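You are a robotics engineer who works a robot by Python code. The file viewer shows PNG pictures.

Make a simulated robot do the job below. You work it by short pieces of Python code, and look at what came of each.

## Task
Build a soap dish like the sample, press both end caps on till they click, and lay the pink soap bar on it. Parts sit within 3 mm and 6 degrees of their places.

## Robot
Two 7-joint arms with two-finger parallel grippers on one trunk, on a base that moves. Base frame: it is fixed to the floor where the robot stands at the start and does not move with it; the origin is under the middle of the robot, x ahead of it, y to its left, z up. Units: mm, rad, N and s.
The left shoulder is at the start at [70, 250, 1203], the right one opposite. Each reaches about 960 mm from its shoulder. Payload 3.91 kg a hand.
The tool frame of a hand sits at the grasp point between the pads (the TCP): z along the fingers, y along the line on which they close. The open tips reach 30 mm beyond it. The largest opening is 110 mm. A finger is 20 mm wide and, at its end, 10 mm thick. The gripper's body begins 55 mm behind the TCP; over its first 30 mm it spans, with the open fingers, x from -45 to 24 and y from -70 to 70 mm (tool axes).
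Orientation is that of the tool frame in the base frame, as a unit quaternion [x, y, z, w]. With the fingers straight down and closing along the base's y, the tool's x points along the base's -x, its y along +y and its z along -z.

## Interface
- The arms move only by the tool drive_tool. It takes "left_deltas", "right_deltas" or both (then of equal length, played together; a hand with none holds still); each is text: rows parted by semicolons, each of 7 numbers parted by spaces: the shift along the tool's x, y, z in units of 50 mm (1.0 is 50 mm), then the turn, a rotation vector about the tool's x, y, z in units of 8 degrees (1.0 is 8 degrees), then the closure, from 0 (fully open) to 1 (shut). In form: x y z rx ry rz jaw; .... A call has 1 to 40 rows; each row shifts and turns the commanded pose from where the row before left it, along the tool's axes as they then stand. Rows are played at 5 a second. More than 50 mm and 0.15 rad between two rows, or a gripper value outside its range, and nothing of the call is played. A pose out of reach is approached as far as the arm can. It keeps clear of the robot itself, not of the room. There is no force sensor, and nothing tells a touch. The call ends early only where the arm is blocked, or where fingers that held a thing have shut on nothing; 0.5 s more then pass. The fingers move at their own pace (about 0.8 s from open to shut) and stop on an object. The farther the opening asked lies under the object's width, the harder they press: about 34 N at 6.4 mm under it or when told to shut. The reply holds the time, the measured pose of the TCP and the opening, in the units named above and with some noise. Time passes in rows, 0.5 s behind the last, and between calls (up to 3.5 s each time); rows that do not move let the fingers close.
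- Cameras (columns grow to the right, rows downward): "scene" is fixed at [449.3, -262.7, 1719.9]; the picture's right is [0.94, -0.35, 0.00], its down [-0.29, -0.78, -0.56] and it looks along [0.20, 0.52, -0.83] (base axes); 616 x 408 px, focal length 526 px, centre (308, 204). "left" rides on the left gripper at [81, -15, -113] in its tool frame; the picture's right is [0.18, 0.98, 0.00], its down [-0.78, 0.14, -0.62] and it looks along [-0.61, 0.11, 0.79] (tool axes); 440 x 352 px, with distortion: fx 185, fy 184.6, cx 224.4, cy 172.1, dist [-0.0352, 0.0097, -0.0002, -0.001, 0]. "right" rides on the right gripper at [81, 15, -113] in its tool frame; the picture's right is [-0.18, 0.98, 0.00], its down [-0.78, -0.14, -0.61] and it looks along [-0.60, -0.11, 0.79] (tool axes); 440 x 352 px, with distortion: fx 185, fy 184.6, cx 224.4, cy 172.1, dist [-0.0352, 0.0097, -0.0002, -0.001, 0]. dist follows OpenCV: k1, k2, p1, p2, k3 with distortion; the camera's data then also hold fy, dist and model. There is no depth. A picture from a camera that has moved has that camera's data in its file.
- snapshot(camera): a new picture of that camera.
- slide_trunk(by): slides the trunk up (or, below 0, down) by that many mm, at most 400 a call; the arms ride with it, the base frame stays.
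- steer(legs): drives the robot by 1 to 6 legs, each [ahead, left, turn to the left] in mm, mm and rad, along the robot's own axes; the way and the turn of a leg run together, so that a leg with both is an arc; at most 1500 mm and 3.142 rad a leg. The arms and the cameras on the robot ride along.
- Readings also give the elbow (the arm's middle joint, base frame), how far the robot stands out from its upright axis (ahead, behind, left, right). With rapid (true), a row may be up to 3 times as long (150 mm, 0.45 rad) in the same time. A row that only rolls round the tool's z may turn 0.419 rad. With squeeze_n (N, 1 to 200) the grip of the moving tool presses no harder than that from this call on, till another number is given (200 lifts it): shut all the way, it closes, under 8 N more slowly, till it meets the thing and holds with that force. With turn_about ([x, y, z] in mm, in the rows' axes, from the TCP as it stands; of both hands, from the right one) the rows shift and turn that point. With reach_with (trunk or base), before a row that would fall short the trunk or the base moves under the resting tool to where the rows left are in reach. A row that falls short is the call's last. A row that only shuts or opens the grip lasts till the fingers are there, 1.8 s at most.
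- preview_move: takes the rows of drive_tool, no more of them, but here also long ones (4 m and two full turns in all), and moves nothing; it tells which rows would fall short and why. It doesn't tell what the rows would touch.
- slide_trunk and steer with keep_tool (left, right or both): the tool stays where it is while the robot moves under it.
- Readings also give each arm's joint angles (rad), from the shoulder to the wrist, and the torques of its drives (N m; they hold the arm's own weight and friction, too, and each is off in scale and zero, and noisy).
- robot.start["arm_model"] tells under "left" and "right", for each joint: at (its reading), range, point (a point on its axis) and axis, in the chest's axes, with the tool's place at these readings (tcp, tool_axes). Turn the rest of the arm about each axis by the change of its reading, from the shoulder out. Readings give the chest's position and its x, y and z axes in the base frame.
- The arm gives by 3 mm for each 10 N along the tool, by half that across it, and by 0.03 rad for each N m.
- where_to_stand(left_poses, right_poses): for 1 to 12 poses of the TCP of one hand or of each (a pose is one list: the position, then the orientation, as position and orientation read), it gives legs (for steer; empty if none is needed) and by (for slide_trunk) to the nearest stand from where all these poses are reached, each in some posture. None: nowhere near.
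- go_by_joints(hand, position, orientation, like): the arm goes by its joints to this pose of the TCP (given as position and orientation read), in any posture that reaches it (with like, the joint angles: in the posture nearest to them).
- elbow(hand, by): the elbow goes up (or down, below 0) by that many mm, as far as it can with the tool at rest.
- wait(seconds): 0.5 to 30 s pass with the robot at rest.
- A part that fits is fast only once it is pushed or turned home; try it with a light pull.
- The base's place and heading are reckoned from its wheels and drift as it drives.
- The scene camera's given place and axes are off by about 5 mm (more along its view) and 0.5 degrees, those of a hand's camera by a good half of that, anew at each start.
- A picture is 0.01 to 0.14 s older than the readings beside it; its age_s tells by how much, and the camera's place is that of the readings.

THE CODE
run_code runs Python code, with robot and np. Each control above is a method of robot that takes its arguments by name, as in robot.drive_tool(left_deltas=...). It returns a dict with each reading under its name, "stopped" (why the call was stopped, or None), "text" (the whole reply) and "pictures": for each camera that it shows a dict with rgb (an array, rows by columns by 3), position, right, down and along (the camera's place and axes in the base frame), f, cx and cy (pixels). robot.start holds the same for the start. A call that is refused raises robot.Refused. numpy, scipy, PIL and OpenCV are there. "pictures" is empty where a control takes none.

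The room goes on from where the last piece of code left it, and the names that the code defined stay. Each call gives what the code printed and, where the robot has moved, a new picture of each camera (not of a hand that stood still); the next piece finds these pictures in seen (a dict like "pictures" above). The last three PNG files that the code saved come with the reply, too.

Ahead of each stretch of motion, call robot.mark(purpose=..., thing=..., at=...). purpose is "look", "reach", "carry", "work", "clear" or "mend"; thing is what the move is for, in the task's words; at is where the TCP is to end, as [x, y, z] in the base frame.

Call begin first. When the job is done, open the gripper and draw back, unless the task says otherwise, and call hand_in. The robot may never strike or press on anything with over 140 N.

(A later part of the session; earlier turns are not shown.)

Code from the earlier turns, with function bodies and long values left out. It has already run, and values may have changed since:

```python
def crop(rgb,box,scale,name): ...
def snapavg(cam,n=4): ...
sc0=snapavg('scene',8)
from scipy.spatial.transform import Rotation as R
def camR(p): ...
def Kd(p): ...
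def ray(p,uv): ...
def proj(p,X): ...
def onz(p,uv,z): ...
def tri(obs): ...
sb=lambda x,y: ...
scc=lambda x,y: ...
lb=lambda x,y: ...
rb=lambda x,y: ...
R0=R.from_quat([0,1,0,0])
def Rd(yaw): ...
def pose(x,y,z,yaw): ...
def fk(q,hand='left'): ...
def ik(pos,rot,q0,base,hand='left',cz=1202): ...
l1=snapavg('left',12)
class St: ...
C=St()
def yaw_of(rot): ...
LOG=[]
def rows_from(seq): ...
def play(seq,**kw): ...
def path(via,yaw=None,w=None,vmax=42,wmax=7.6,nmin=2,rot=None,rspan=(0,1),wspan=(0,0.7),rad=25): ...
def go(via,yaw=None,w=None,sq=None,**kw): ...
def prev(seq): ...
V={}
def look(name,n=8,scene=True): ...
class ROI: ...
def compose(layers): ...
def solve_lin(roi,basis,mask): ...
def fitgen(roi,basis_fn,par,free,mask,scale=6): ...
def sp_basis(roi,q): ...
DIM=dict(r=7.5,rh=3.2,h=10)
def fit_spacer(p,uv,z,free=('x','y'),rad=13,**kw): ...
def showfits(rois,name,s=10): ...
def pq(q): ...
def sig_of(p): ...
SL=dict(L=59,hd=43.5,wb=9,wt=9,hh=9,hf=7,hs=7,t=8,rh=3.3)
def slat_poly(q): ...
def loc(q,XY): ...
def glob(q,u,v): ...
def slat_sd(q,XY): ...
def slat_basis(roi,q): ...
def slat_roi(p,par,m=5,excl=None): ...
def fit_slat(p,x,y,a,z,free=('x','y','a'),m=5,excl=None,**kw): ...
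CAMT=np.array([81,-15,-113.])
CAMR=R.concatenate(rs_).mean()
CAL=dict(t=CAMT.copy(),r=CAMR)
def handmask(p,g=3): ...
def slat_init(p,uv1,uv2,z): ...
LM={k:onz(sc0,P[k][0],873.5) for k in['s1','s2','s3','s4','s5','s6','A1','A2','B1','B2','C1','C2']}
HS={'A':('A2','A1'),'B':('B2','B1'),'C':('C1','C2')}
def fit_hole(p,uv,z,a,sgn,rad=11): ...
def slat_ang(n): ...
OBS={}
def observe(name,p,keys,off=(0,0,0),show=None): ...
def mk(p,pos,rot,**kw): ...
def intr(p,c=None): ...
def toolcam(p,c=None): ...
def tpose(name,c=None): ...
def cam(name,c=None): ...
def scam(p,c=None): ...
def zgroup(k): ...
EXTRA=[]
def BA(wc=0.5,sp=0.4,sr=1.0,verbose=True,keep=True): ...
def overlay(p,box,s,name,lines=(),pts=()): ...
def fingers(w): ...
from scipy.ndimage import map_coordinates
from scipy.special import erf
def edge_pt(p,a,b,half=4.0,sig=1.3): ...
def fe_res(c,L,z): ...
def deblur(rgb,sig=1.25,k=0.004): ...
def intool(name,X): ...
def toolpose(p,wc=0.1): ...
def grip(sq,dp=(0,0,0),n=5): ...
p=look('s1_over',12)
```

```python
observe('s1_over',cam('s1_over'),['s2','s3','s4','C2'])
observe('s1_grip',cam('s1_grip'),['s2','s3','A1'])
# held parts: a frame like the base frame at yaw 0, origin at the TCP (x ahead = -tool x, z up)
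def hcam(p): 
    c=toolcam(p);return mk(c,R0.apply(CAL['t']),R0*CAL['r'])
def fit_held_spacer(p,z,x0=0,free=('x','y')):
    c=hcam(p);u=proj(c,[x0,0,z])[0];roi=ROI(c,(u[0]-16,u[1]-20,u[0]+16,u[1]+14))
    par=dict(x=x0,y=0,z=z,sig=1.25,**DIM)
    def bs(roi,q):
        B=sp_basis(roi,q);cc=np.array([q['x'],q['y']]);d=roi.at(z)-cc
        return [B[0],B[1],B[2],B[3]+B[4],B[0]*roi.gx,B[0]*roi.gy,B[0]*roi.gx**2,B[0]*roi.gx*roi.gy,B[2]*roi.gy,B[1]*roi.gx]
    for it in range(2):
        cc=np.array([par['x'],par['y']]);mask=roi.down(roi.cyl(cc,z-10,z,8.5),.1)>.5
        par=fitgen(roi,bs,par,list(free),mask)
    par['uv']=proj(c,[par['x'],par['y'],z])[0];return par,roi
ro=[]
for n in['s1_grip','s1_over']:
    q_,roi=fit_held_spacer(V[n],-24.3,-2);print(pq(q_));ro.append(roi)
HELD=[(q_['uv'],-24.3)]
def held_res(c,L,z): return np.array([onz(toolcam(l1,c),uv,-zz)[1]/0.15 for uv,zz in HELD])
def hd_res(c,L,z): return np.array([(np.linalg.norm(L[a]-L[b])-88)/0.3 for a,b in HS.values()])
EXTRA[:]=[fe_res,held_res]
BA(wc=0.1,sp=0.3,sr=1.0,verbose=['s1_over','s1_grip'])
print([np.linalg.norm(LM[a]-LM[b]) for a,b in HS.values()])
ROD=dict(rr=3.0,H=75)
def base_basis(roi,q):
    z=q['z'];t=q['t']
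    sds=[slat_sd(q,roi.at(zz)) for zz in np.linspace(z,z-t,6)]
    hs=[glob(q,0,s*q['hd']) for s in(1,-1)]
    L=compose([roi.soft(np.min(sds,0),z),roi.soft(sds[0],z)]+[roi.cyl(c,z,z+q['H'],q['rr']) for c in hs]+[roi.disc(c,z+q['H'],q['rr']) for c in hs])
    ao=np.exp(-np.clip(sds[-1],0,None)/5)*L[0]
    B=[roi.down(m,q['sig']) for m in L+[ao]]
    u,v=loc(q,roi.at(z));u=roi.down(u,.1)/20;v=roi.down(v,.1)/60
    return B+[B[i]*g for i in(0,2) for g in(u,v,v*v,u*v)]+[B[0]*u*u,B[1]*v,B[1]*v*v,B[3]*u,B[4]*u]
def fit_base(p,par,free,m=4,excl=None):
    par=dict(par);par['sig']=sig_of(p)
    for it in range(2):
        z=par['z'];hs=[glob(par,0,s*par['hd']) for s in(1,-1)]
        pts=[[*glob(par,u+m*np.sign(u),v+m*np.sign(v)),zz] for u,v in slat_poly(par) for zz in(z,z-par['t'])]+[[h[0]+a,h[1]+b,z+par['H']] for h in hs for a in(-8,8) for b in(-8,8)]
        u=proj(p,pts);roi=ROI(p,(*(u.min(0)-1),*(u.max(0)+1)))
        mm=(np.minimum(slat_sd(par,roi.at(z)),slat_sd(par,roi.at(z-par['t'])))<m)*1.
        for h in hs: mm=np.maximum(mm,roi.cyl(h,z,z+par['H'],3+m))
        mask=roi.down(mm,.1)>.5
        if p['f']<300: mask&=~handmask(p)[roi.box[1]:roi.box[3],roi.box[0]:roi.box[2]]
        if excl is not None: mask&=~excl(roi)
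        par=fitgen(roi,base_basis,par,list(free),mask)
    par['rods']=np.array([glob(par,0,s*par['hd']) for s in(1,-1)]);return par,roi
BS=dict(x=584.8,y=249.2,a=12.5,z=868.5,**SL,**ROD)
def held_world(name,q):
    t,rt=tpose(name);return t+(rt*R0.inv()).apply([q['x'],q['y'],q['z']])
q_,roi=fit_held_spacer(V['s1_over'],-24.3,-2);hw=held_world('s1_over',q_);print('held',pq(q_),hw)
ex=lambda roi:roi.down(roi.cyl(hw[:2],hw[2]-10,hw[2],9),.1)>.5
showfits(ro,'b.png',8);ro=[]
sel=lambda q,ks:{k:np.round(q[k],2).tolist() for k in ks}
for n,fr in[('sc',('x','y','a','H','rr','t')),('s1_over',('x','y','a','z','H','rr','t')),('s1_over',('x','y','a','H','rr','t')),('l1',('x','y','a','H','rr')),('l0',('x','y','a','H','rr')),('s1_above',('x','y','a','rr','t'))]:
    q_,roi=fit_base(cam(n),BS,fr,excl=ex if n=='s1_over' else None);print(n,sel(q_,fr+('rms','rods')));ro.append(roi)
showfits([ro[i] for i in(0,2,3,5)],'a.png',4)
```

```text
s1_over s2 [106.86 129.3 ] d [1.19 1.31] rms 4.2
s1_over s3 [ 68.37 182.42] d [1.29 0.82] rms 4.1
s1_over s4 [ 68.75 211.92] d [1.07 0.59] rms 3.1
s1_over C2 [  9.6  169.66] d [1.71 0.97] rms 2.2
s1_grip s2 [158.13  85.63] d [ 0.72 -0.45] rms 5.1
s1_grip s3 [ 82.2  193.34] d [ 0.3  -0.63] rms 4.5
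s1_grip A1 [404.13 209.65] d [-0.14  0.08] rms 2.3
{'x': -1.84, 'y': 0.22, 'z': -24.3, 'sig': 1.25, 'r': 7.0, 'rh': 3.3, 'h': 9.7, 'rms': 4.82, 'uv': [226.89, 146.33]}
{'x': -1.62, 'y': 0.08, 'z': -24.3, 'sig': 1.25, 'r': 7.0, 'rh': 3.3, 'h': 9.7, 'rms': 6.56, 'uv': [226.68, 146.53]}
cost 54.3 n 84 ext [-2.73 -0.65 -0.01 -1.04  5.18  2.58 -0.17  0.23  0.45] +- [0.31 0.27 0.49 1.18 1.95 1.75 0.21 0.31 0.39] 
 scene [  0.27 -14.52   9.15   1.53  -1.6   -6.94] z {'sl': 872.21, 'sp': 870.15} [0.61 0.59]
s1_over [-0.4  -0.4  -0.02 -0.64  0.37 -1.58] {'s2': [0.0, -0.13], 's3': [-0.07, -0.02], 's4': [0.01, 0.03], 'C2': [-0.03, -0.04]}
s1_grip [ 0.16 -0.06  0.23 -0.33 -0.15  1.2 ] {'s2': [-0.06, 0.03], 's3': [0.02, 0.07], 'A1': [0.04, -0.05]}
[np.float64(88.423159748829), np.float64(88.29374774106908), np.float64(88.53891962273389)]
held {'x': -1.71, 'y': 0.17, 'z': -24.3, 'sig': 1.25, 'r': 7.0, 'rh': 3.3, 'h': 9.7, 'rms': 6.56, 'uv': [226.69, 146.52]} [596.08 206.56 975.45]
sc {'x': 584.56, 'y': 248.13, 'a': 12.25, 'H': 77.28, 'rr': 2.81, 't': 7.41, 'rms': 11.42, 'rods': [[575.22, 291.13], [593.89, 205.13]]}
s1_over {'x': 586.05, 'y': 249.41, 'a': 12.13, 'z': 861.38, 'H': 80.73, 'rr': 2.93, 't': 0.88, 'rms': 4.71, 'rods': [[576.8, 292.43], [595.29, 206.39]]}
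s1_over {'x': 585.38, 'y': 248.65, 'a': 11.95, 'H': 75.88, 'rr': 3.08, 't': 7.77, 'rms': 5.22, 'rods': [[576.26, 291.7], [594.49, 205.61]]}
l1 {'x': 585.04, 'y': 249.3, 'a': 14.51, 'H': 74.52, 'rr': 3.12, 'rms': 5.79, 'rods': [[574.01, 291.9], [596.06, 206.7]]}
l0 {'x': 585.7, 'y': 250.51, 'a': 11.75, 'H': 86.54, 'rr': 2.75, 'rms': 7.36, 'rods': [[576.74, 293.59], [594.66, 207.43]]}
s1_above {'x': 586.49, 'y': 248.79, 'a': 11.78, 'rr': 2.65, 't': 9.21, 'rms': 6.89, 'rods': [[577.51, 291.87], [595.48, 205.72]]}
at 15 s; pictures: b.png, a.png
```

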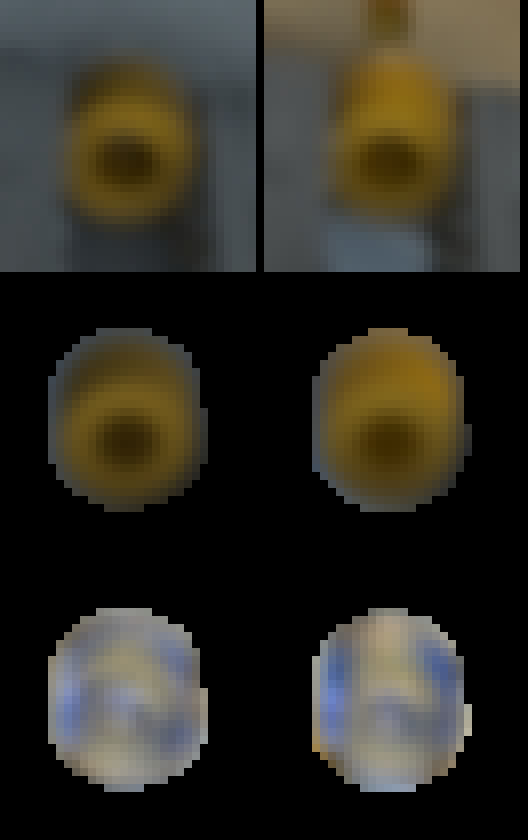

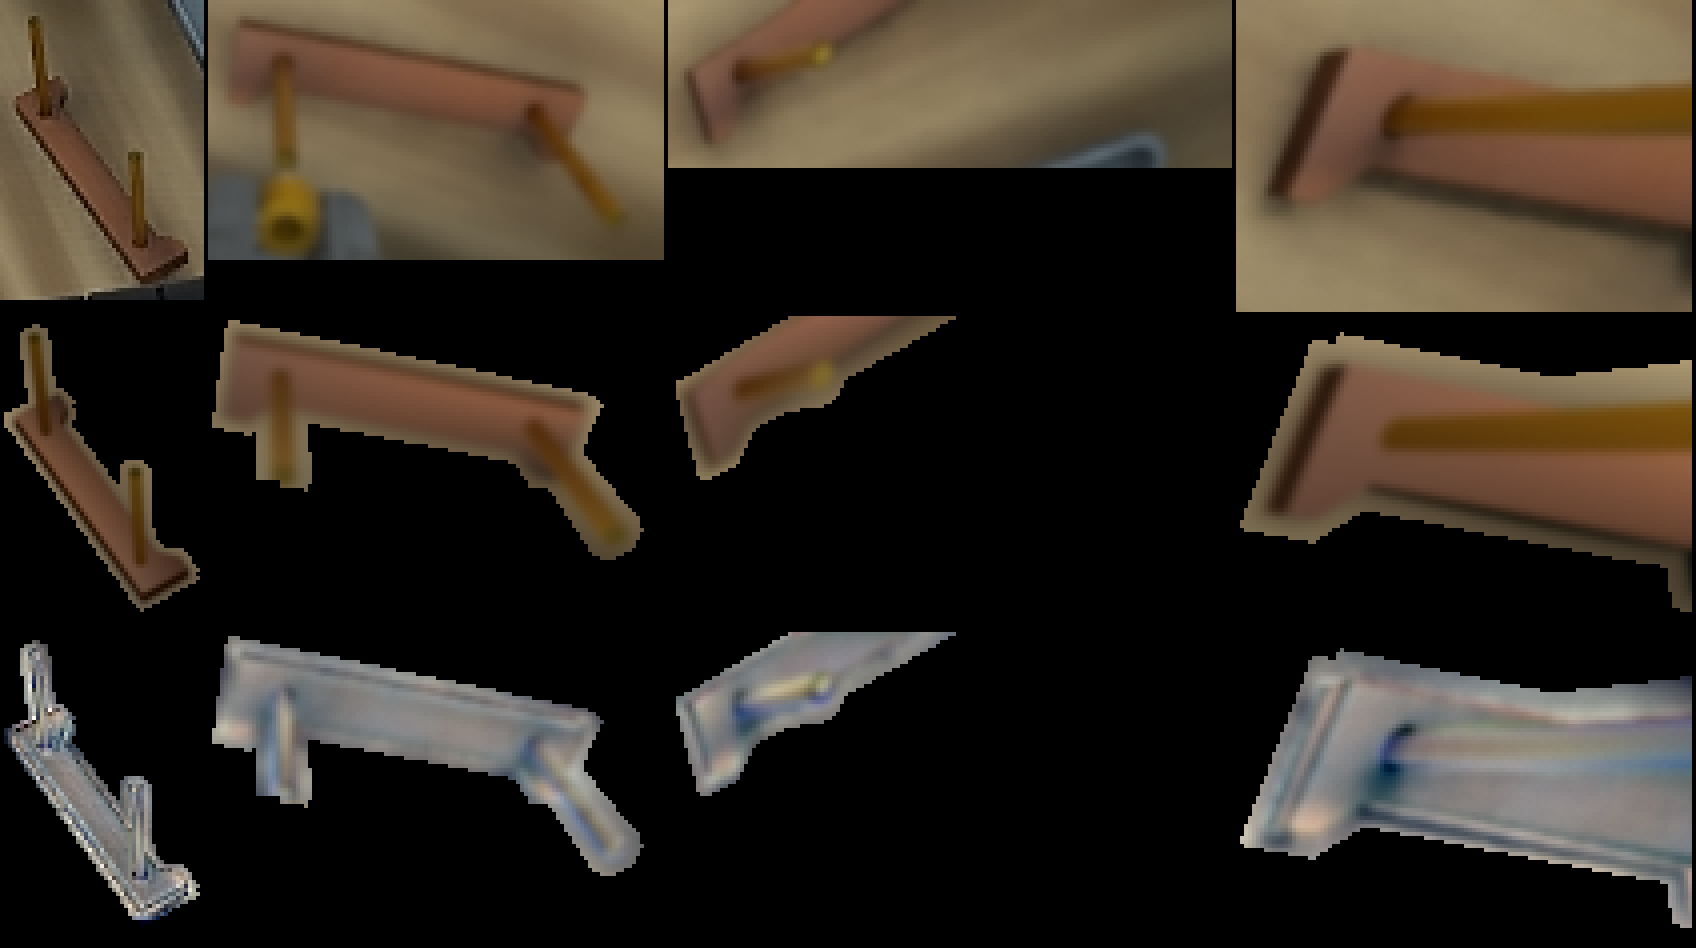

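```python
def rod_line(c,xy,z0,z1,step=6):
    """lateral offsets (mm) of the rod's centre line from xy, seen from camera c; uses a channel blind to the brass shading"""
    ch=c['rgb'][...,2]-0.12*c['rgb'][...,0]
    d=np.array(xy)-c['position'][:2];n=np.array([-d[1],d[0]])/np.linalg.norm(d);out=[]
    for z in np.arange(z0,z1-step+.1,step):
        s=np.arange(-7.5,7.51,.2);pr=0
        for zz in np.linspace(z,z+step,7):
            u=proj(c,np.c_[np.array(xy)+s[:,None]*n,np.full(len(s),zz)])-.5
            pr=pr+map_coordinates(ch,[u[:,1],u[:,0]],order=3,mode='nearest')/7
        if u.min()<1 or u[:,0].max()>ch.shape[1]-2 or u[:,1].max()>ch.shape[0]-2: continue
        ax=np.diff(proj(c,[[*xy,z],[*xy,z+1]]),axis=0)[0];ax/=np.linalg.norm(ax)
        ppm=abs((u[-1]-u[0])@[-ax[1],ax[0]])/15;sg=(1.3 if c['f']<300 else 0.55)/ppm;best=None
        for o in np.arange(-3,3,.03):
            m=.5*(erf((s-o+3)/sg/1.414)-erf((s-o-3)/sg/1.414));A=np.stack([m,1-m,(1-m)*s],1);co=np.linalg.lstsq(A,pr,rcond=None)[0];e=((A@co-pr)**2).mean()
            if best is None or e<best[0]: best=(e,o)
        out.append((z+step/2,best[1],np.sqrt(best[0])))
    return n,np.array(out)
rR=np.array([594.5,205.7]);rL=np.array([576,291.7])
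for nm,c,z1 in[('sc',cam('sc'),940),('sc2',scam(V['s1_over']['scene']),935),('over',cam('s1_over'),940),('l1',cam('l1'),935),('above',cam('s1_above'),940),('at',cam('s1_at'),900),('l0',cam('l0'),940)]:
    for rn,xy in(('R',rR),('L',rL)):
        if rn=='L' and nm in('l1','above','at'): continue
        n,o=rod_line(c,xy,876,z1)
        if len(o): print(nm,rn,n,o[:,1],'e',o[:,2].round(1))
def circ(c,z,r): return np.array([[c[0]+r*np.cos(a),c[1]+r*np.sin(a),z] for a in np.linspace(0,2*np.pi,33)])
t,rt=tpose('s1_over');h=12.7/2
fl=[t+rt.apply(np.array([[10,-h-10,5],[10,-h-10,30],[-10,-h-10,30],[-10,-h-10,5]])),t+rt.apply(np.array([[10,-h,-20],[10,-h,30],[10,-h-10,30]])),t+rt.apply(np.array([[10,h,-20],[10,h,30]]))]
overlay(scam(V['s1_over']['scene']),(268,190,308,230),24,'a.png',fl+[circ(hw,hw[2],7),circ(hw,hw[2]-10,7),circ(rR,944,3)])
```

```text
sc R [-0.96  0.29] [ 0.06 -0.    0.87  1.02  0.93  0.75  0.3   0.3   0.33  0.42] e [6.1 6.9 2.7 2.9 3.1 3.1 6.4 3.6 3.2 4. ]
sc L [-0.98  0.22] [0.45 0.9  0.84 0.48 0.63 0.72 0.78 0.63 0.48 0.57] e [5.8 1.9 4.9 8.9 6.8 4.5 6.4 8.5 6.4 4.3]
sc2 R [-0.96  0.29] [-0.15 -0.12  0.78  0.96  0.87  0.69  0.24  0.27  0.18] e [5.8 5.8 2.3 2.8 3.1 3.1 6.1 3.6 3.2]
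sc2 L [-0.98  0.22] [0.3  0.78 0.78 0.48 0.63 0.78 0.78 0.66 0.57] e [4.5 2.1 4.  7.2 5.9 4.4 4.8 6.4 5.7]
over R [-0.42  0.91] [0.21 0.06 0.03 0.42 0.48 0.42 0.45 0.42 0.42 0.42] e [0.8 0.7 0.7 0.8 1.1 0.7 1.3 1.8 2.1 2.3]
over L [-0.92  0.4 ] [-0.3  -0.36 -0.15 -0.42 -0.48 -0.18 -0.12 -0.09 -0.12 -0.12] e [1.5 1.5 1.5 1.6 1.8 2.4 2.2 2.5 2.5 2. ]
l1 R [-0.99  0.11] [-0.78 -0.93 -1.02 -1.05 -0.96 -0.84 -0.72 -0.6  -0.45] e [0.5 0.9 1.3 1.7 1.8 1.7 1.7 1.9 2.1]
above R [-0.93 -0.37] [-0.81 -0.75 -0.66 -0.57 -0.6  -0.84 -0.99 -1.05] e [4.1 5.6 6.3 5.5 4.  4.2 5.5 6. ]
l0 R [0.73 0.68] [1.71 1.41 1.5  1.47 1.2  1.26 1.38 1.44 1.5  1.77] e [1.  1.  0.5 1.9 3.  4.  4.4 4.2 4.3 3.6]
l0 L [0.49 0.87] [1.68 1.47 1.14 1.02 1.23 1.35 1.29 1.32 1.32 1.44] e [0.5 0.3 0.6 0.8 0.9 1.3 1.1 1.  1.4 2.5]
at 15 s; pictures: a.png
```

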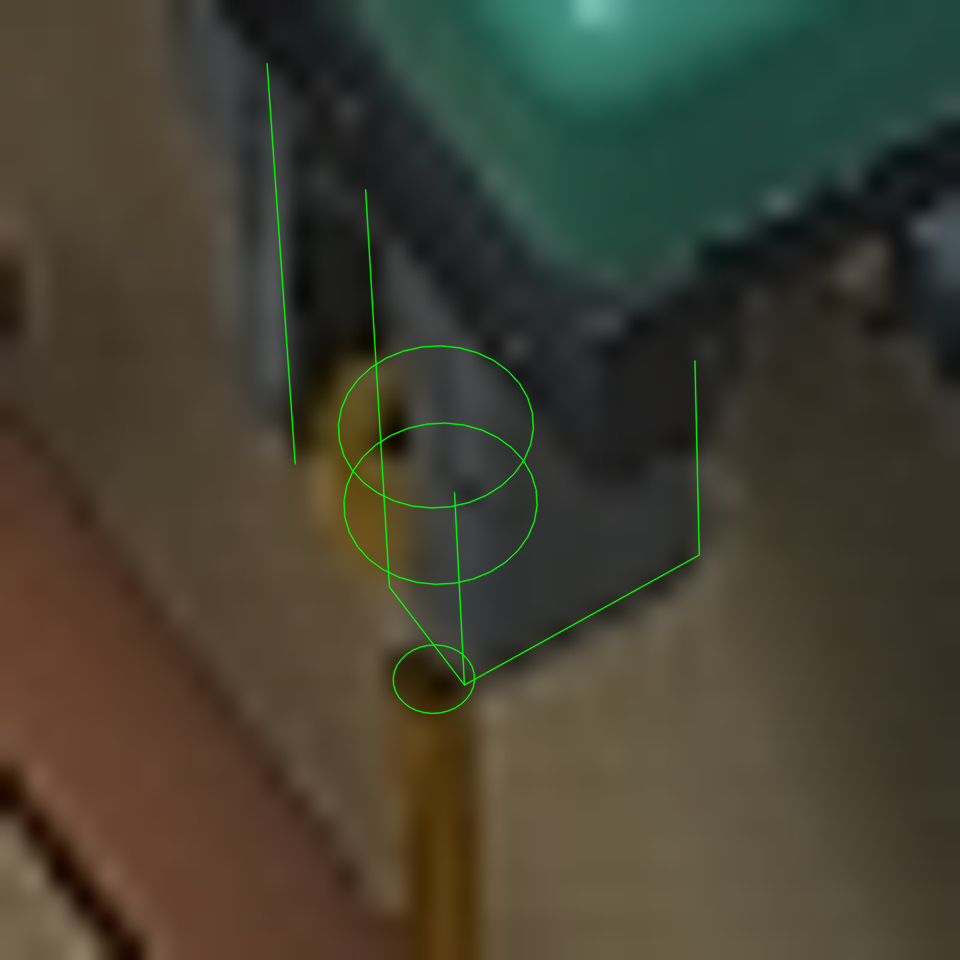

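```python
go([C.p+[-0.6,-0.1,-19]],vmax=8)
p=look('s1_near',12)
observe('s1_near',cam('s1_near'),['s2','s3','s4','C2'])
BA(wc=0.1,sp=0.3,sr=1.0,verbose=['s1_over','s1_near'])
q_,roi=fit_held_spacer(p,-24.3,-2);hw=held_world('s1_near',q_);print('held',sel(q_,'xy'),hw)
for nm,c,z1 in[('sc2',scam(p['scene']),915),('near',cam('s1_near'),925)]:
    for rn,xy,zz in(('R',rR,z1),('L',rL,940)):
        n,o=rod_line(c,xy,876,zz)
        if len(o): print(nm,rn,n,o[:,1],'e',o[:,2].round(1))
t,rt=tpose('s1_near')
fl=[t+rt.apply(np.array([[10,-h-10,5],[10,-h-10,30],[-10,-h-10,30],[-10,-h-10,5]])),t+rt.apply(np.array([[10,-h,-20],[10,-h,30],[10,-h-10,30]])),t+rt.apply(np.array([[10,h,-20],[10,h,30]]))]
overlay(scam(p['scene']),(268,198,308,238),24,'a.png',fl+[circ(hw,hw[2],7),circ(hw,hw[2]-10,7),circ(rR,915,3)])
overlay(dict(cam('s1_near'),rgb=deblur(p['rgb'],1,.01)),(190,90,340,180),8,'b.png',[circ(hw,hw[2],7),circ(hw,hw[2]-10,7),circ(rR,944,3),circ(rL,944,3),circ(rR,868.5,3),circ(rL,868.5,3)])
```

```text
t 16.2 rows 4 cmd [594.9 206.4 981. ] err [ 0.7 -0.8 -0.8] rot err mrad [3.76 2.42 6.24] w 12.7 stopped None
   q [0.932, 1.585, -1.026, 2.162, 1.522, -1.492, 1.278] tau [8.47, 14.13, 8.28, -0.66, 0.16, 0.08, -0.08] chest [25.5, -24.4, 1203.6]
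s1_near s2 [100.24 136.43] d [ 0.04 -0.35] rms 4.6
s1_near s3 [ 61.42 190.55] d [ 0.28 -0.27] rms 4.5
s1_near s4 [ 62.73 220.05] d [ 0.17 -0.29] rms 3.8
s1_near C2 [ -0.64 177.99] d [0.63 0.09] rms 1.4
cost 61.7 n 92 ext [-2.68 -0.71  0.03 -0.55  5.04  2.31 -0.16  0.13  0.38] +- [0.3  0.26 0.48 1.13 1.85 1.58 0.2  0.31 0.37] 
 scene [  0.47 -14.05   9.93   0.57  -1.48  -6.45] z {'sl': 872.17, 'sp': 870.07} [0.58 0.56]
s1_over [-0.43 -0.45 -0.08 -0.54  0.55 -1.54] {'s2': [-0.02, -0.18], 's3': [-0.08, -0.04], 's4': [-0.03, 0.0], 'C2': [0.02, 0.01]}
s1_near [ 0.07  0.06  0.19 -0.34 -0.49 -0.72] {'s2': [0.09, 0.14], 's3': [-0.02, 0.07], 's4': [0.07, 0.04], 'C2': [-0.14, -0.21]}
held {'x': -1.48, 'y': 0.29} [594.22 205.68 956.06]
sc2 R [-0.96  0.29] [-0.3  -0.09  0.84  0.99  0.93  0.66] e [6.  5.6 2.4 2.9 3.2 3.5]
sc2 L [-0.98  0.22] [0.39 0.99 0.81 0.63 0.72 0.87 0.87 0.75 0.69 0.81] e [4.5 2.4 4.4 7.1 5.8 4.5 4.6 5.9 5.4 6.1]
near R [-0.42  0.91] [0.33 0.06 0.06 0.3  0.42 0.42 0.45 0.42] e [1.  1.  0.4 1.  0.9 1.  0.9 1.2]
near L [-0.91  0.41] [0.33 0.36 0.45 0.24 0.54 0.6  0.63 0.63 0.63 0.66] e [1.9 1.9 2.7 2.1 2.1 2.2 1.6 1.9 2.  2. ]
at 16 s; pictures: scene, left, a.png, b.png
```

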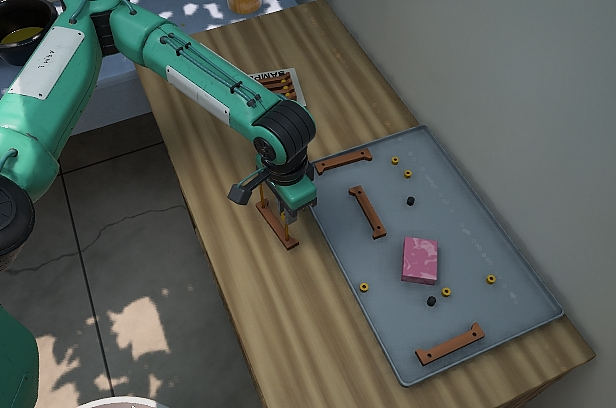

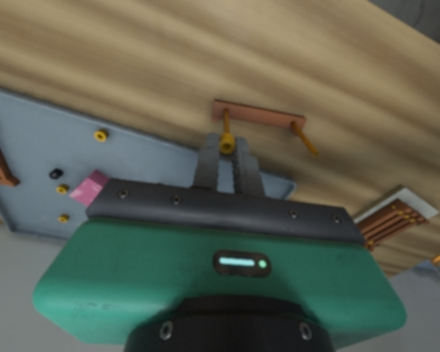

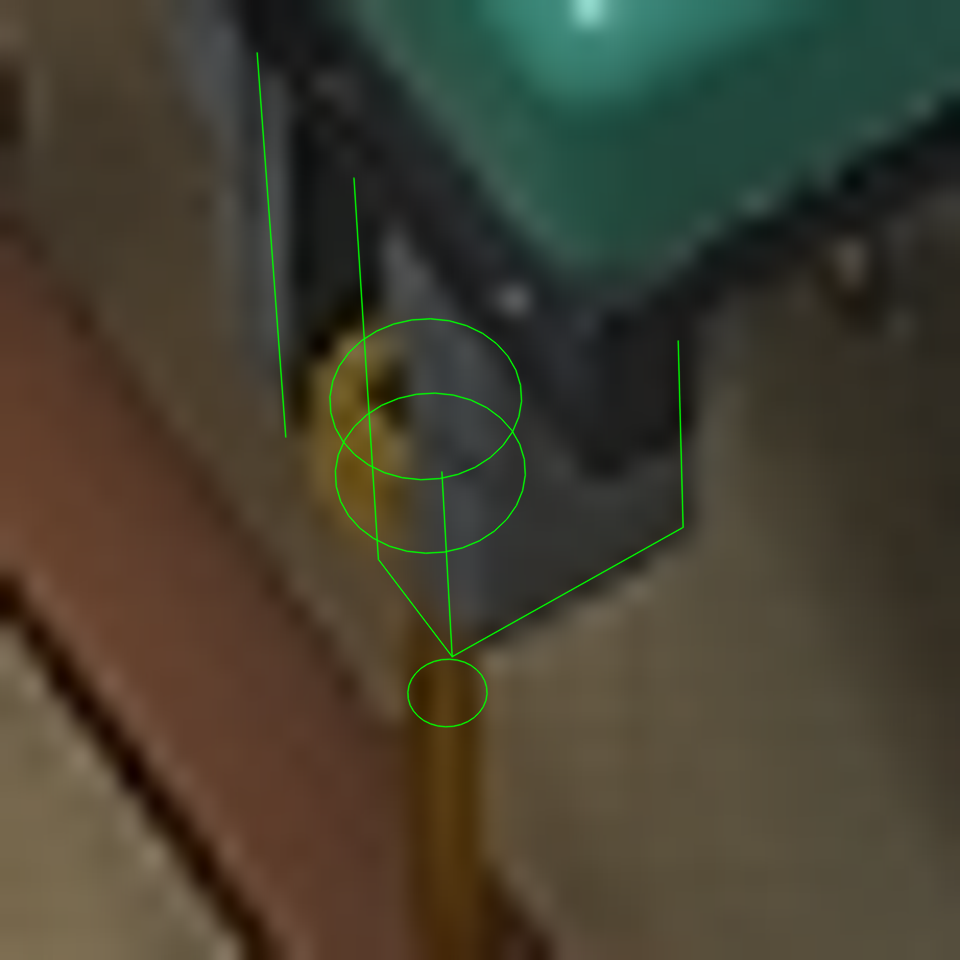

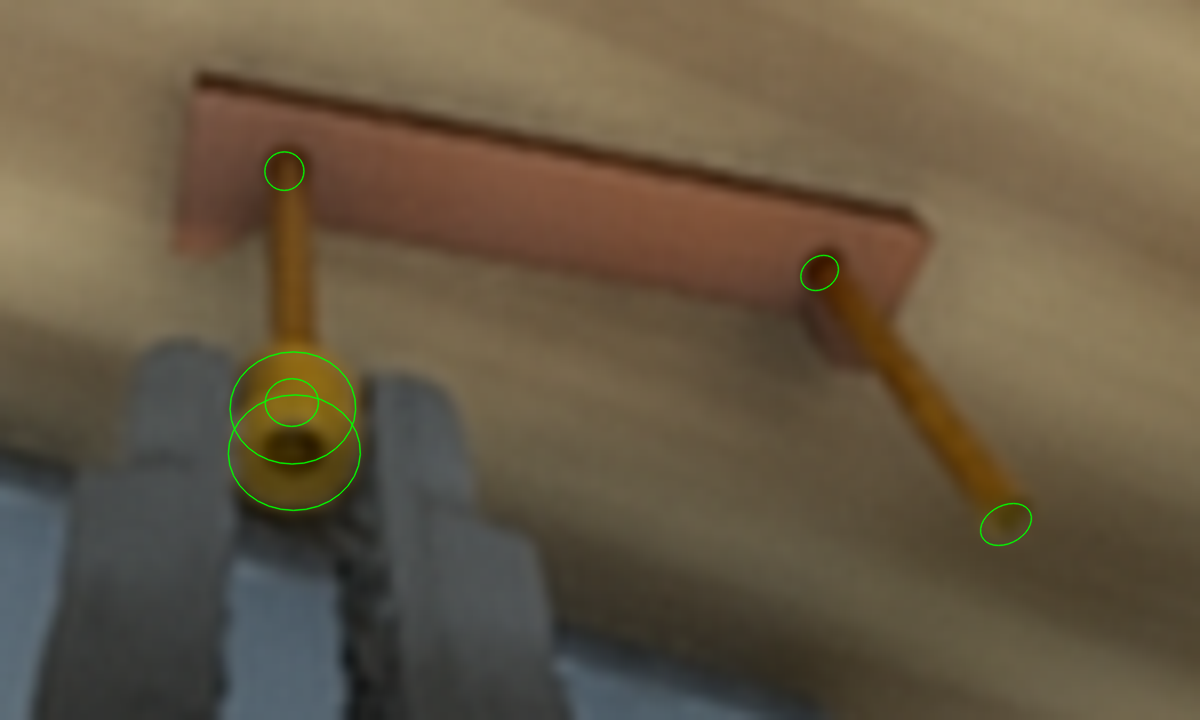

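```python
p0=C.p.copy()
play([(p0+d,C.r,0) for d in np.array([[0.8,0.5,-0.8],[0.8,0.5,-2.5],[0.8,0.5,-4.5],[0.8,0.5,-7]])])
p=look('s1_in',12)
q_,roi=fit_held_spacer(p,-24.3,-2);hw=held_world('s1_in',q_);print('held',sel(q_,('x','y','uv')),hw)
for nm,c,z1 in[('sc2',scam(p['scene']),905),('near',cam('s1_in'),920)]:
    for rn,xy,zz in(('R',rR,z1),('L',rL,940)):
        n,o=rod_line(c,xy,876,zz)
        if len(o): print(nm,rn,n,o[:,1],'e',o[:,2].round(1))
crop(p['scene']['rgb'],(245,175,325,255),12,'a.png')
overlay(dict(cam('s1_in'),rgb=deblur(p['rgb'],1,.01)),(190,90,340,180),8,'b.png',[circ(rL,944,3),circ(rR,868.5,3),circ(rL,868.5,3)])
```

```text
t 17.6 rows 4 cmd [595.7 206.9 974. ] err [ 3.  -2.1 -0.7] rot err mrad [3.76 2.42 6.24] w 12.7 stopped None
   q [0.923, 1.58, -1.033, 2.155, 1.51, -1.48, 1.276] tau [8.01, 13.88, 8.52, -0.34, 0.2, 0.0, -0.03] chest [25.6, -24.4, 1203.5]
held {'x': -1.59, 'y': 0.22, 'uv': [226.74, 146.65]} [596.94 204.98 949.06]
sc2 R [-0.96  0.29] [-0.9  -0.93 -0.6  -0.48] e [4.4 5.  5.8 4.5]
sc2 L [-0.98  0.22] [0.36 0.72 0.78 0.72 0.57 0.66 0.87 0.84 0.75 1.41] e [4.  1.6 4.2 7.8 5.9 3.9 2.9 4.1 3.3 6.1]
near R [-0.44  0.9 ] [-1.41 -1.44 -1.32 -1.29 -1.29 -1.38 -1.5 ] e [0.7 0.5 0.3 0.9 1.  1.  1.5]
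near L [-0.92  0.39] [-0.69 -0.48 -0.75 -0.75 -0.51 -0.48 -0.48 -0.45 -0.42 -0.42] e [1.5 1.8 1.6 2.1 2.7 2.2 1.9 1.7 2.1 2. ]
at 18 s; pictures: scene, left, a.png, b.png
```

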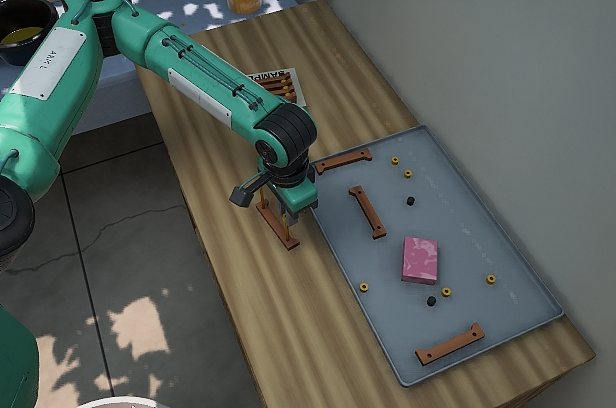

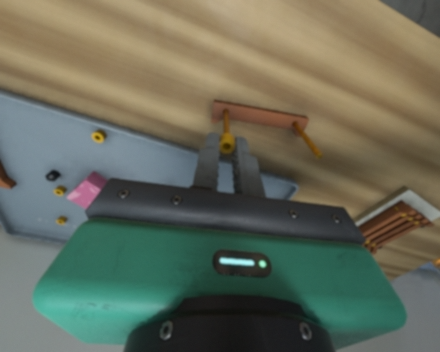

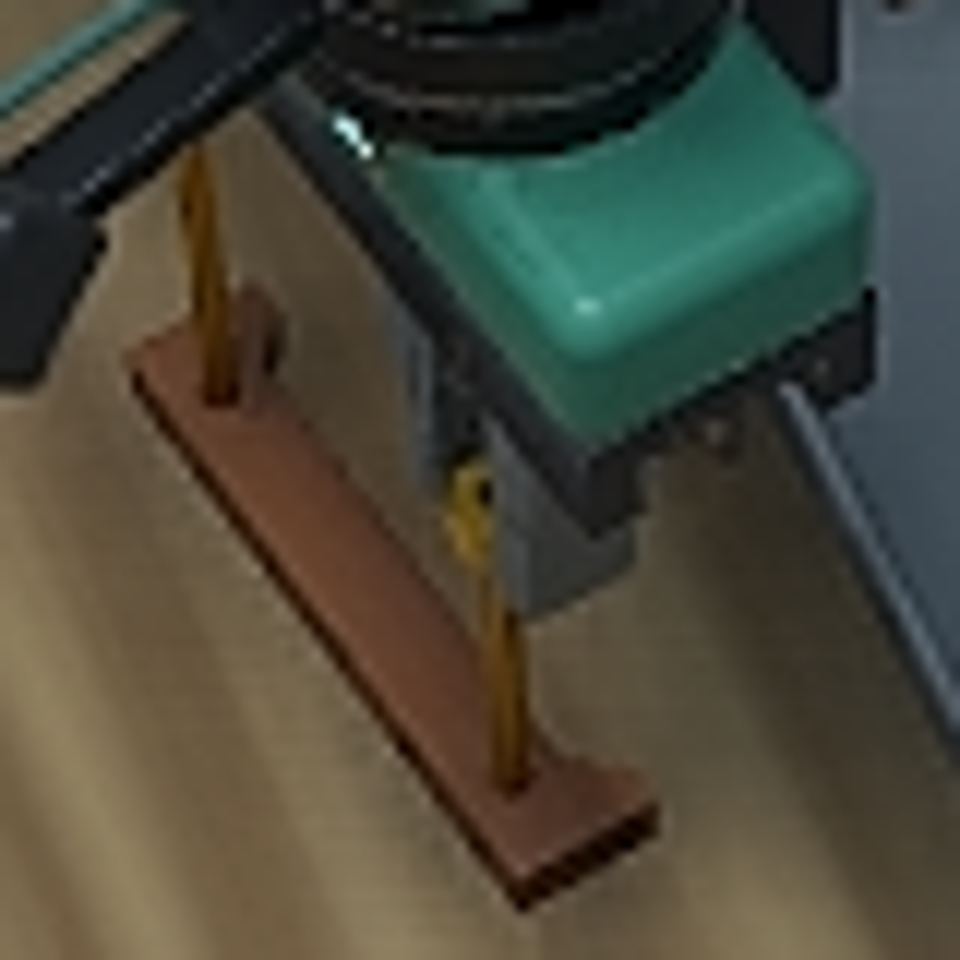

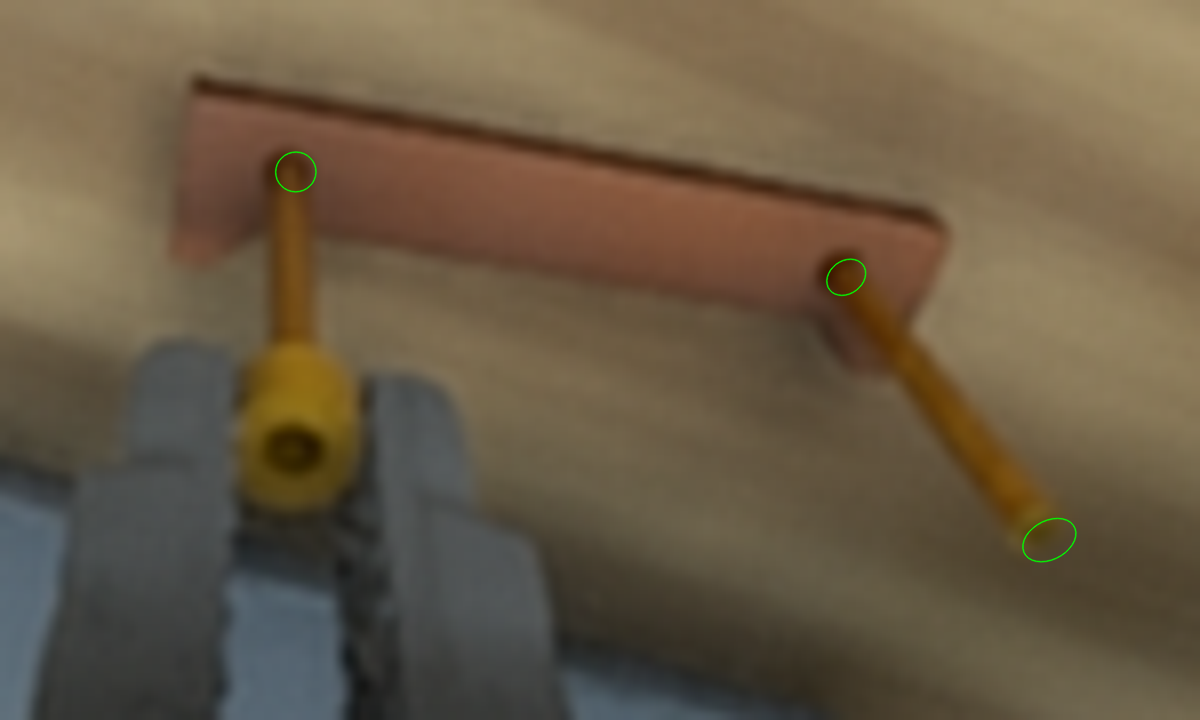

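```python
go([(C.p[0],C.p[1],906)],vmax=14)
p=look('s1_down',12)
q_,roi=fit_held_spacer(p,-24.3,-2);hw=held_world('s1_down',q_);print('held',sel(q_,('x','y','uv')),hw)
crop(p['scene']['rgb'],(245,185,325,265),12,'a.png')
overlay(dict(cam('s1_down'),rgb=deblur(p['rgb'],1,.01)),(180,100,420,240),5,'b.png',[circ(rL,944,3),circ(rR,944,3),circ(rL,868.5,3)])
```

```text
t 19.3 rows 7 cmd [595.7 206.9 906. ] err [ 2.3 -0.7  0.7] rot err mrad [3.76 2.42 6.24] w 12.7 stopped None
   q [0.819, 1.545, -1.112, 2.119, 1.396, -1.333, 1.288] tau [8.26, 14.2, 8.23, 0.5, 0.13, -0.01, -0.12] chest [25.5, -24.4, 1203.6]
held {'x': -2.07, 'y': 0.02, 'uv': [226.61, 146.13]} [595.93 206.03 882.32]
at 19 s; pictures: scene, left, a.png, b.png
```

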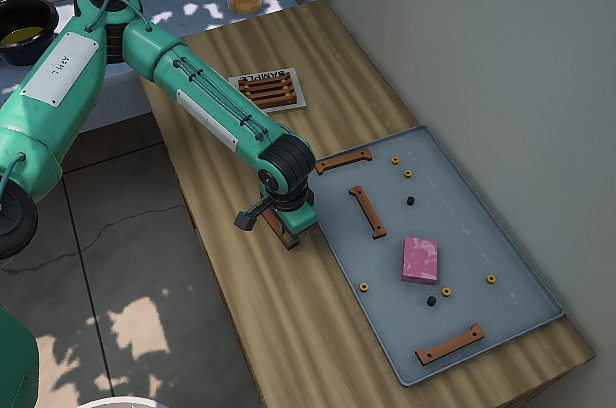

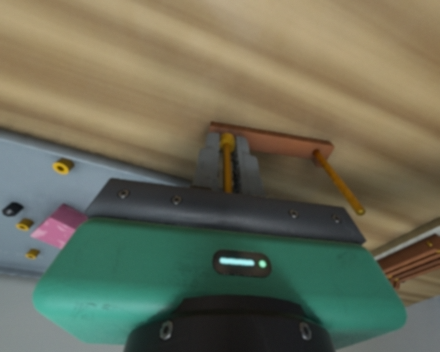

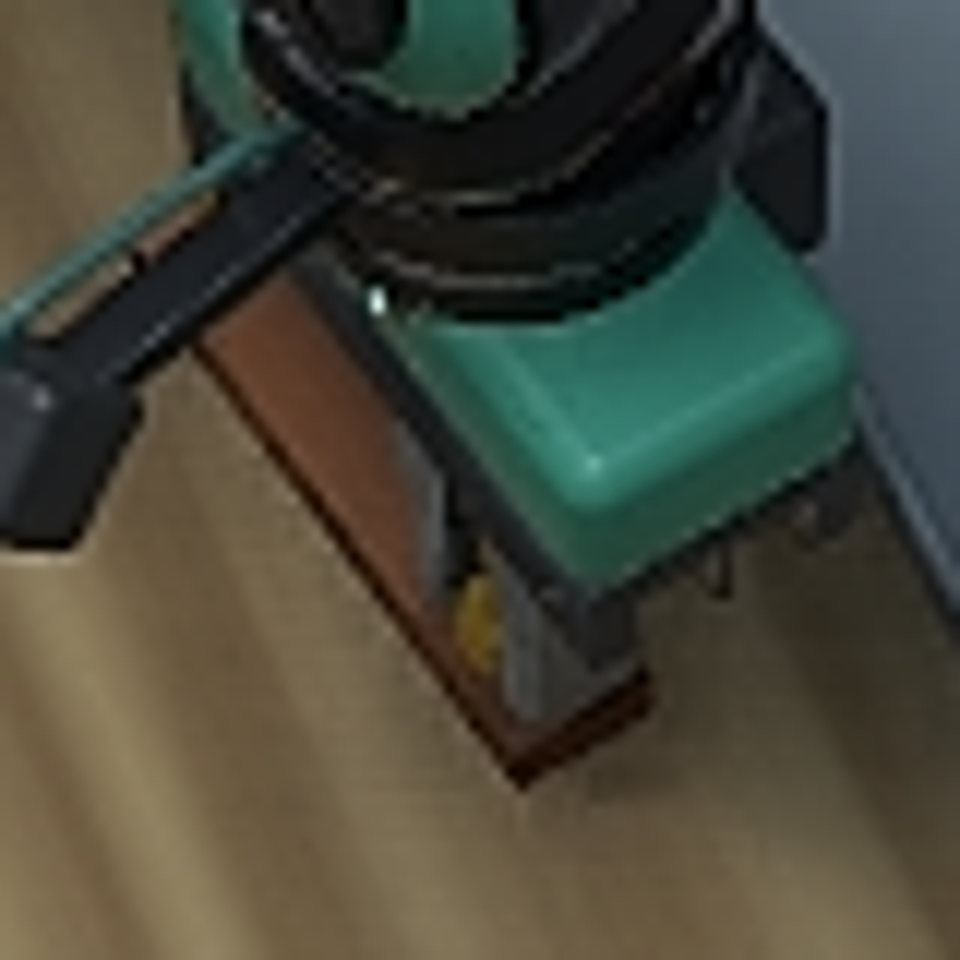

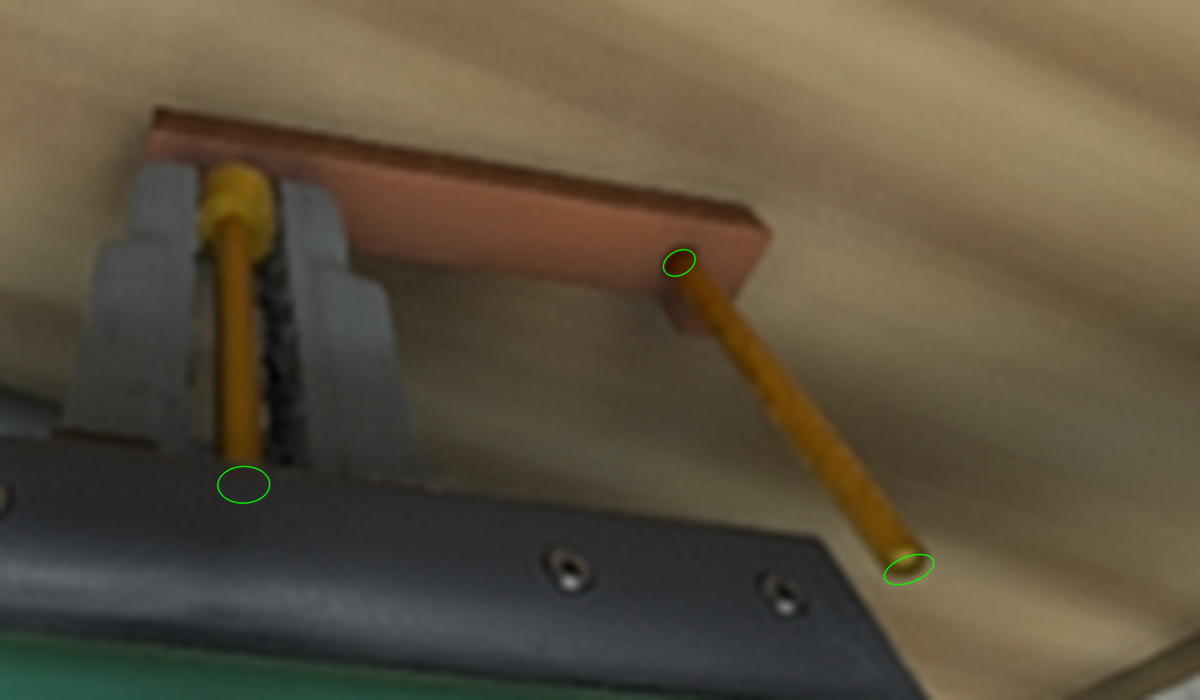

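```python
def fkw(d):
    pc,rc,_,_=fk(np.array(d['left_joint angles']));A=np.array(d['chest axes']).T
    return A@pc+[25.3,-24.8,1202.5],R.from_matrix(A)*rc
for c_,r_,d in LOG: print(np.array(d['left_position'])-c_,fkw(d)[0]-c_,(fkw(d)[1]*r_.inv()).as_rotvec()*1000,d['chest axes'][2])
C.p=C.p+[2.2,-0.5,0];C.r=R.from_rotvec([.0035,.0015,.006])*C.r
def release(w,n=2,dp=(0,0,0)):
    w0=C.last['left_gripper_width'];return [(C.p+np.array(dp),C.r,w)]*n
def go2(pre,via,yaw=None,w=None,sq=None,post=(),**kw):
    s=(C.p,C.r,C.w);C.p,C.r,C.w=pre[-1]
    seq=list(pre)+path(via,yaw,w,**kw);C.p,C.r,C.w=s
    res=play(seq,**({} if sq is None else {'squeeze_n':sq}))
    if yaw is not None: C.yaw=yaw
    return res
robot.mark(purpose="clear",thing="yellow spacer",at=[598,206,990])
play(release(30,1))
robot.mark(purpose="reach",thing="yellow spacer",at=[688,64,893])
s=LM['s2']
go([(C.p[0],C.p[1],1015),(s[0],s[1],975),(s[0],s[1],925)],yaw=5,w=30,vmax=36,rad=30)
p=look('s2_above')
observe('s2_above',cam('s2_above'),['s2','s3','C1','C2'])
BA(wc=0.1,sp=0.4,sr=1.0,verbose=['s2_above']);print(intool('s2_above',LM['s2']))
crop(p['scene']['rgb'],(245,175,325,255),12,'a.png')
```

```text
[-3.67 -1.69  1.3 ] [-7.43 -0.36  4.47] [-2.25 -4.96 -4.05] [0.0037, -0.0007, 1.0]
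[ 2.47  0.02 -0.4 ] [-1.05  1.11  2.69] [ 1.44 -3.03  3.61] [0.0036, -0.0007, 1.0]
[ 2.47 -0.28  0.9 ] [-1.08  1.96  3.48] [ 6.37 -3.36  2.91] [0.0033, -0.0009, 1.0]
[ 2.8  0.7 -0.2] [-1.74  0.6   1.84] [ 3.15 -0.87  5.6 ] [0.0031, -0.0002, 1.0]
[ 0.7 -0.8 -0.8] [-2.32  0.27  1.91] [ 4.55 -1.2   6.14] [0.0033, -0.0003, 1.0]
[ 3.  -2.1 -0.7] [-1.14 -0.11  2.72] [ 5.17 -2.17  6.04] [0.0034, -0.0003, 1.0]
[ 2.3 -0.7  0.7] [-1.05  0.34  2.99] [ 2.66 -2.52  6.55] [0.0033, -0.0003, 1.0]
t 19.9 rows 1 cmd [597.9 206.4 906. ] err [ 0.1 -0.4  0.5] rot err mrad [0.03 2.91 0.24] w 29.9 stopped None
   q [0.817, 1.545, -1.112, 2.119, 1.398, -1.335, 1.286] tau [8.23, 14.39, 8.4, 0.04, 0.21, 0.0, -0.05] chest [25.5, -24.4, 1203.6]
t 23.0 rows 13 cmd [689.24  64.13 925.  ] err [-1.14 -0.23  1.8 ] rot err mrad [ 0.09 -2.   -3.23] w 29.9 stopped None
   q [1.012, 1.084, -1.075, 1.824, 1.321, -1.62, 1.227] tau [16.69, 10.24, 9.5, 0.96, 0.18, 0.03, -0.11] chest [25.1, -24.1, 1203.2]
s2_above s2 [226.15 133.27] d [0.36 0.61] rms 3.9
s2_above s3 [160.55 209.96] d [2.59 1.62] rms 3.1
s2_above C1 [ 70.34 141.53] d [-0.07  0.38] rms 3.0
s2_above C2 [ 90.33 200.51] d [-0.1   0.57] rms 0.8
cost 136.5 n 100 ext [-2.65 -0.8  -0.07 -0.75  5.39  1.35 -0.09  0.18  0.34] +- [0.32 0.28 0.47 1.12 1.85 1.65 0.2  0.32 0.38] 
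 scene [  0.06 -13.51   8.43   0.74  -2.57  -5.92] z {'sl': 872.53, 'sp': 870.57} [0.6  0.58]
s2_above [-0.07 -0.28 -0.61  0.15  0.66 -0.37] {'s2': [0.06, 0.03], 's3': [-2.29, -0.92], 'C1': [0.02, 0.05], 'C2': [0.14, 0.09]}
[-1.09  0.57 55.56]
at 23 s; pictures: scene, left, a.png
```

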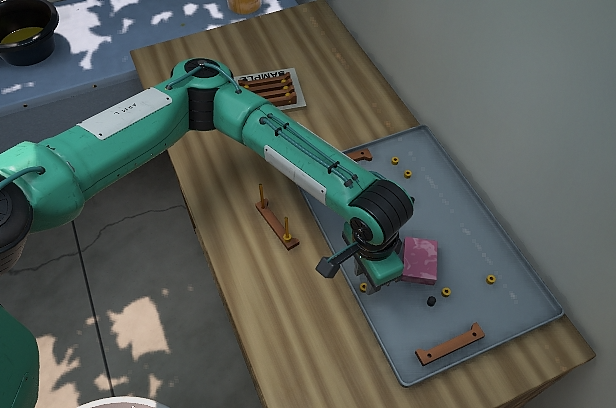

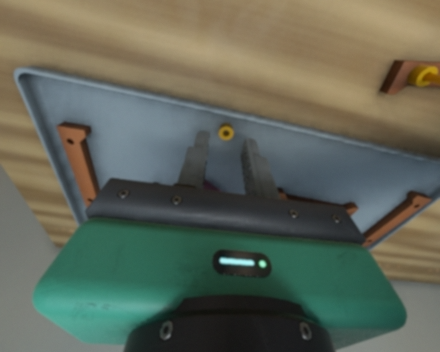

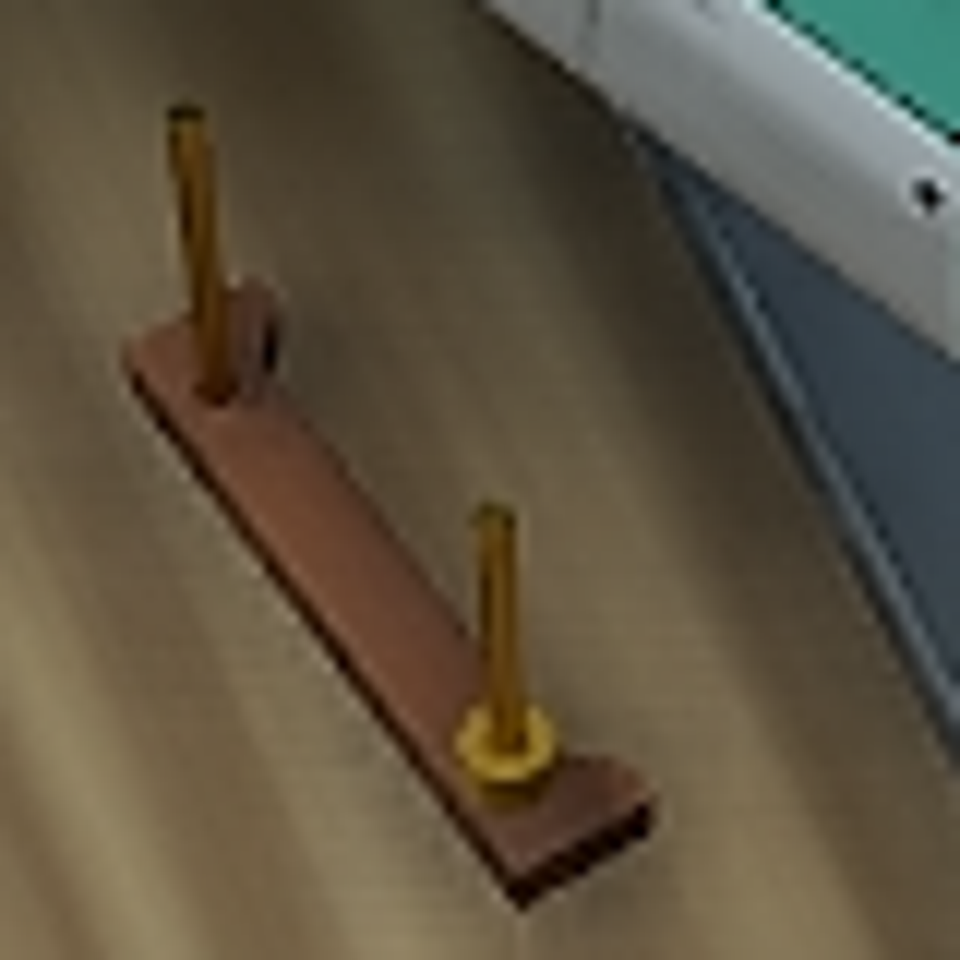

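```python
for k in('s3','C2'): OBS.pop(('s2_above',k))
OBS.pop(('s1_near','C2'))
for p_ in V.values():
    for k in [k for k in p_ if isinstance(k,tuple)]: p_.pop(k)
def ba(v=False): BA(wc=0.4,sp=0.45,sr=1.0,verbose=v)
ba()
INTRAY=['s3','s4','s5','s6','A1','A2','B1','B2','C1','C2']
def vis(name,keys):
    c=cam(name);m=handmask(V[name],6);out=[]
    for k in keys:
        u=proj(c,LM[k])[0]
        if (LM[k]-c['position'])@c['along']>50 and 10<u[0]<430 and 10<u[1]<340 and not m[int(u[1]),int(u[0])]: out.append(k)
    return out
def scene_base(p,par,**kw):
    q_,roi=fit_base(scam(p),par,('x','y','a'),**kw);return q_,roi
exR=lambda roi:roi.down(roi.cyl(rR,868,880,11),.1)>.5
qa,_=scene_base(sc0,dict(BS,t=7.4,rr=2.8,H=76),excl=exR);qb,_=scene_base(V['s2_above']['scene'],dict(BS,t=7.4,rr=2.8,H=76),excl=exR)
print(qa['rods'],qb['rods'])
s=LM['s2'];print(s)
go([(s[0]+0.7,s[1]+0.3,892.5)],vmax=16,w=26)
grip(15)
p=look('s2_grip',scene=False)
zh=LM['s2'][2]-tpose('s2_grip')[0][2];q_,roi=fit_held_spacer(p,zh,0);print(sel(q_,'xyz'))
```

```text
cost 51.3 n 94 ext [-2.63 -0.96  0.07 -0.88  4.01  0.57 -0.13  0.07  0.44] +- [0.33 0.3  0.48 1.17 1.93 1.72 0.21 0.33 0.39] 
 scene [  0.32 -14.24   8.88   0.89  -2.62  -4.93] z {'sl': 872.39, 'sp': 870.32} [0.63 0.61]
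[[574.9  291.08]
 [593.79 205.13]] [[574.5  290.73]
 [594.36 205.  ]]
[689.35  64.26 870.32]
t 24.0 rows 3 cmd [690.05  64.56 892.5 ] err [ 0.05 -0.56  1.7 ] rot err mrad [ 2.09 -1.91 -3.23] w 25.7 stopped None
   q [0.988, 1.073, -1.119, 1.794, 1.292, -1.557, 1.216] tau [15.02, 9.32, 6.85, 0.95, 0.29, -0.07, -0.18] chest [25.3, -24.9, 1203.2]
t 25.6 rows 1 cmd [690.05  64.56 892.5 ] err [-0.45 -0.66  1.7 ] rot err mrad [ 2.    0.09 -3.23] w 12.9 stopped None
   q [0.988, 1.073, -1.119, 1.794, 1.293, -1.559, 1.216] tau [14.03, 10.24, 7.08, 0.53, -0.06, -0.02, -0.05] chest [25.2, -25.0, 1203.1]
{'x': 0.03, 'y': 0.32, 'z': -24.29}
at 26 s; pictures: scene, left
```

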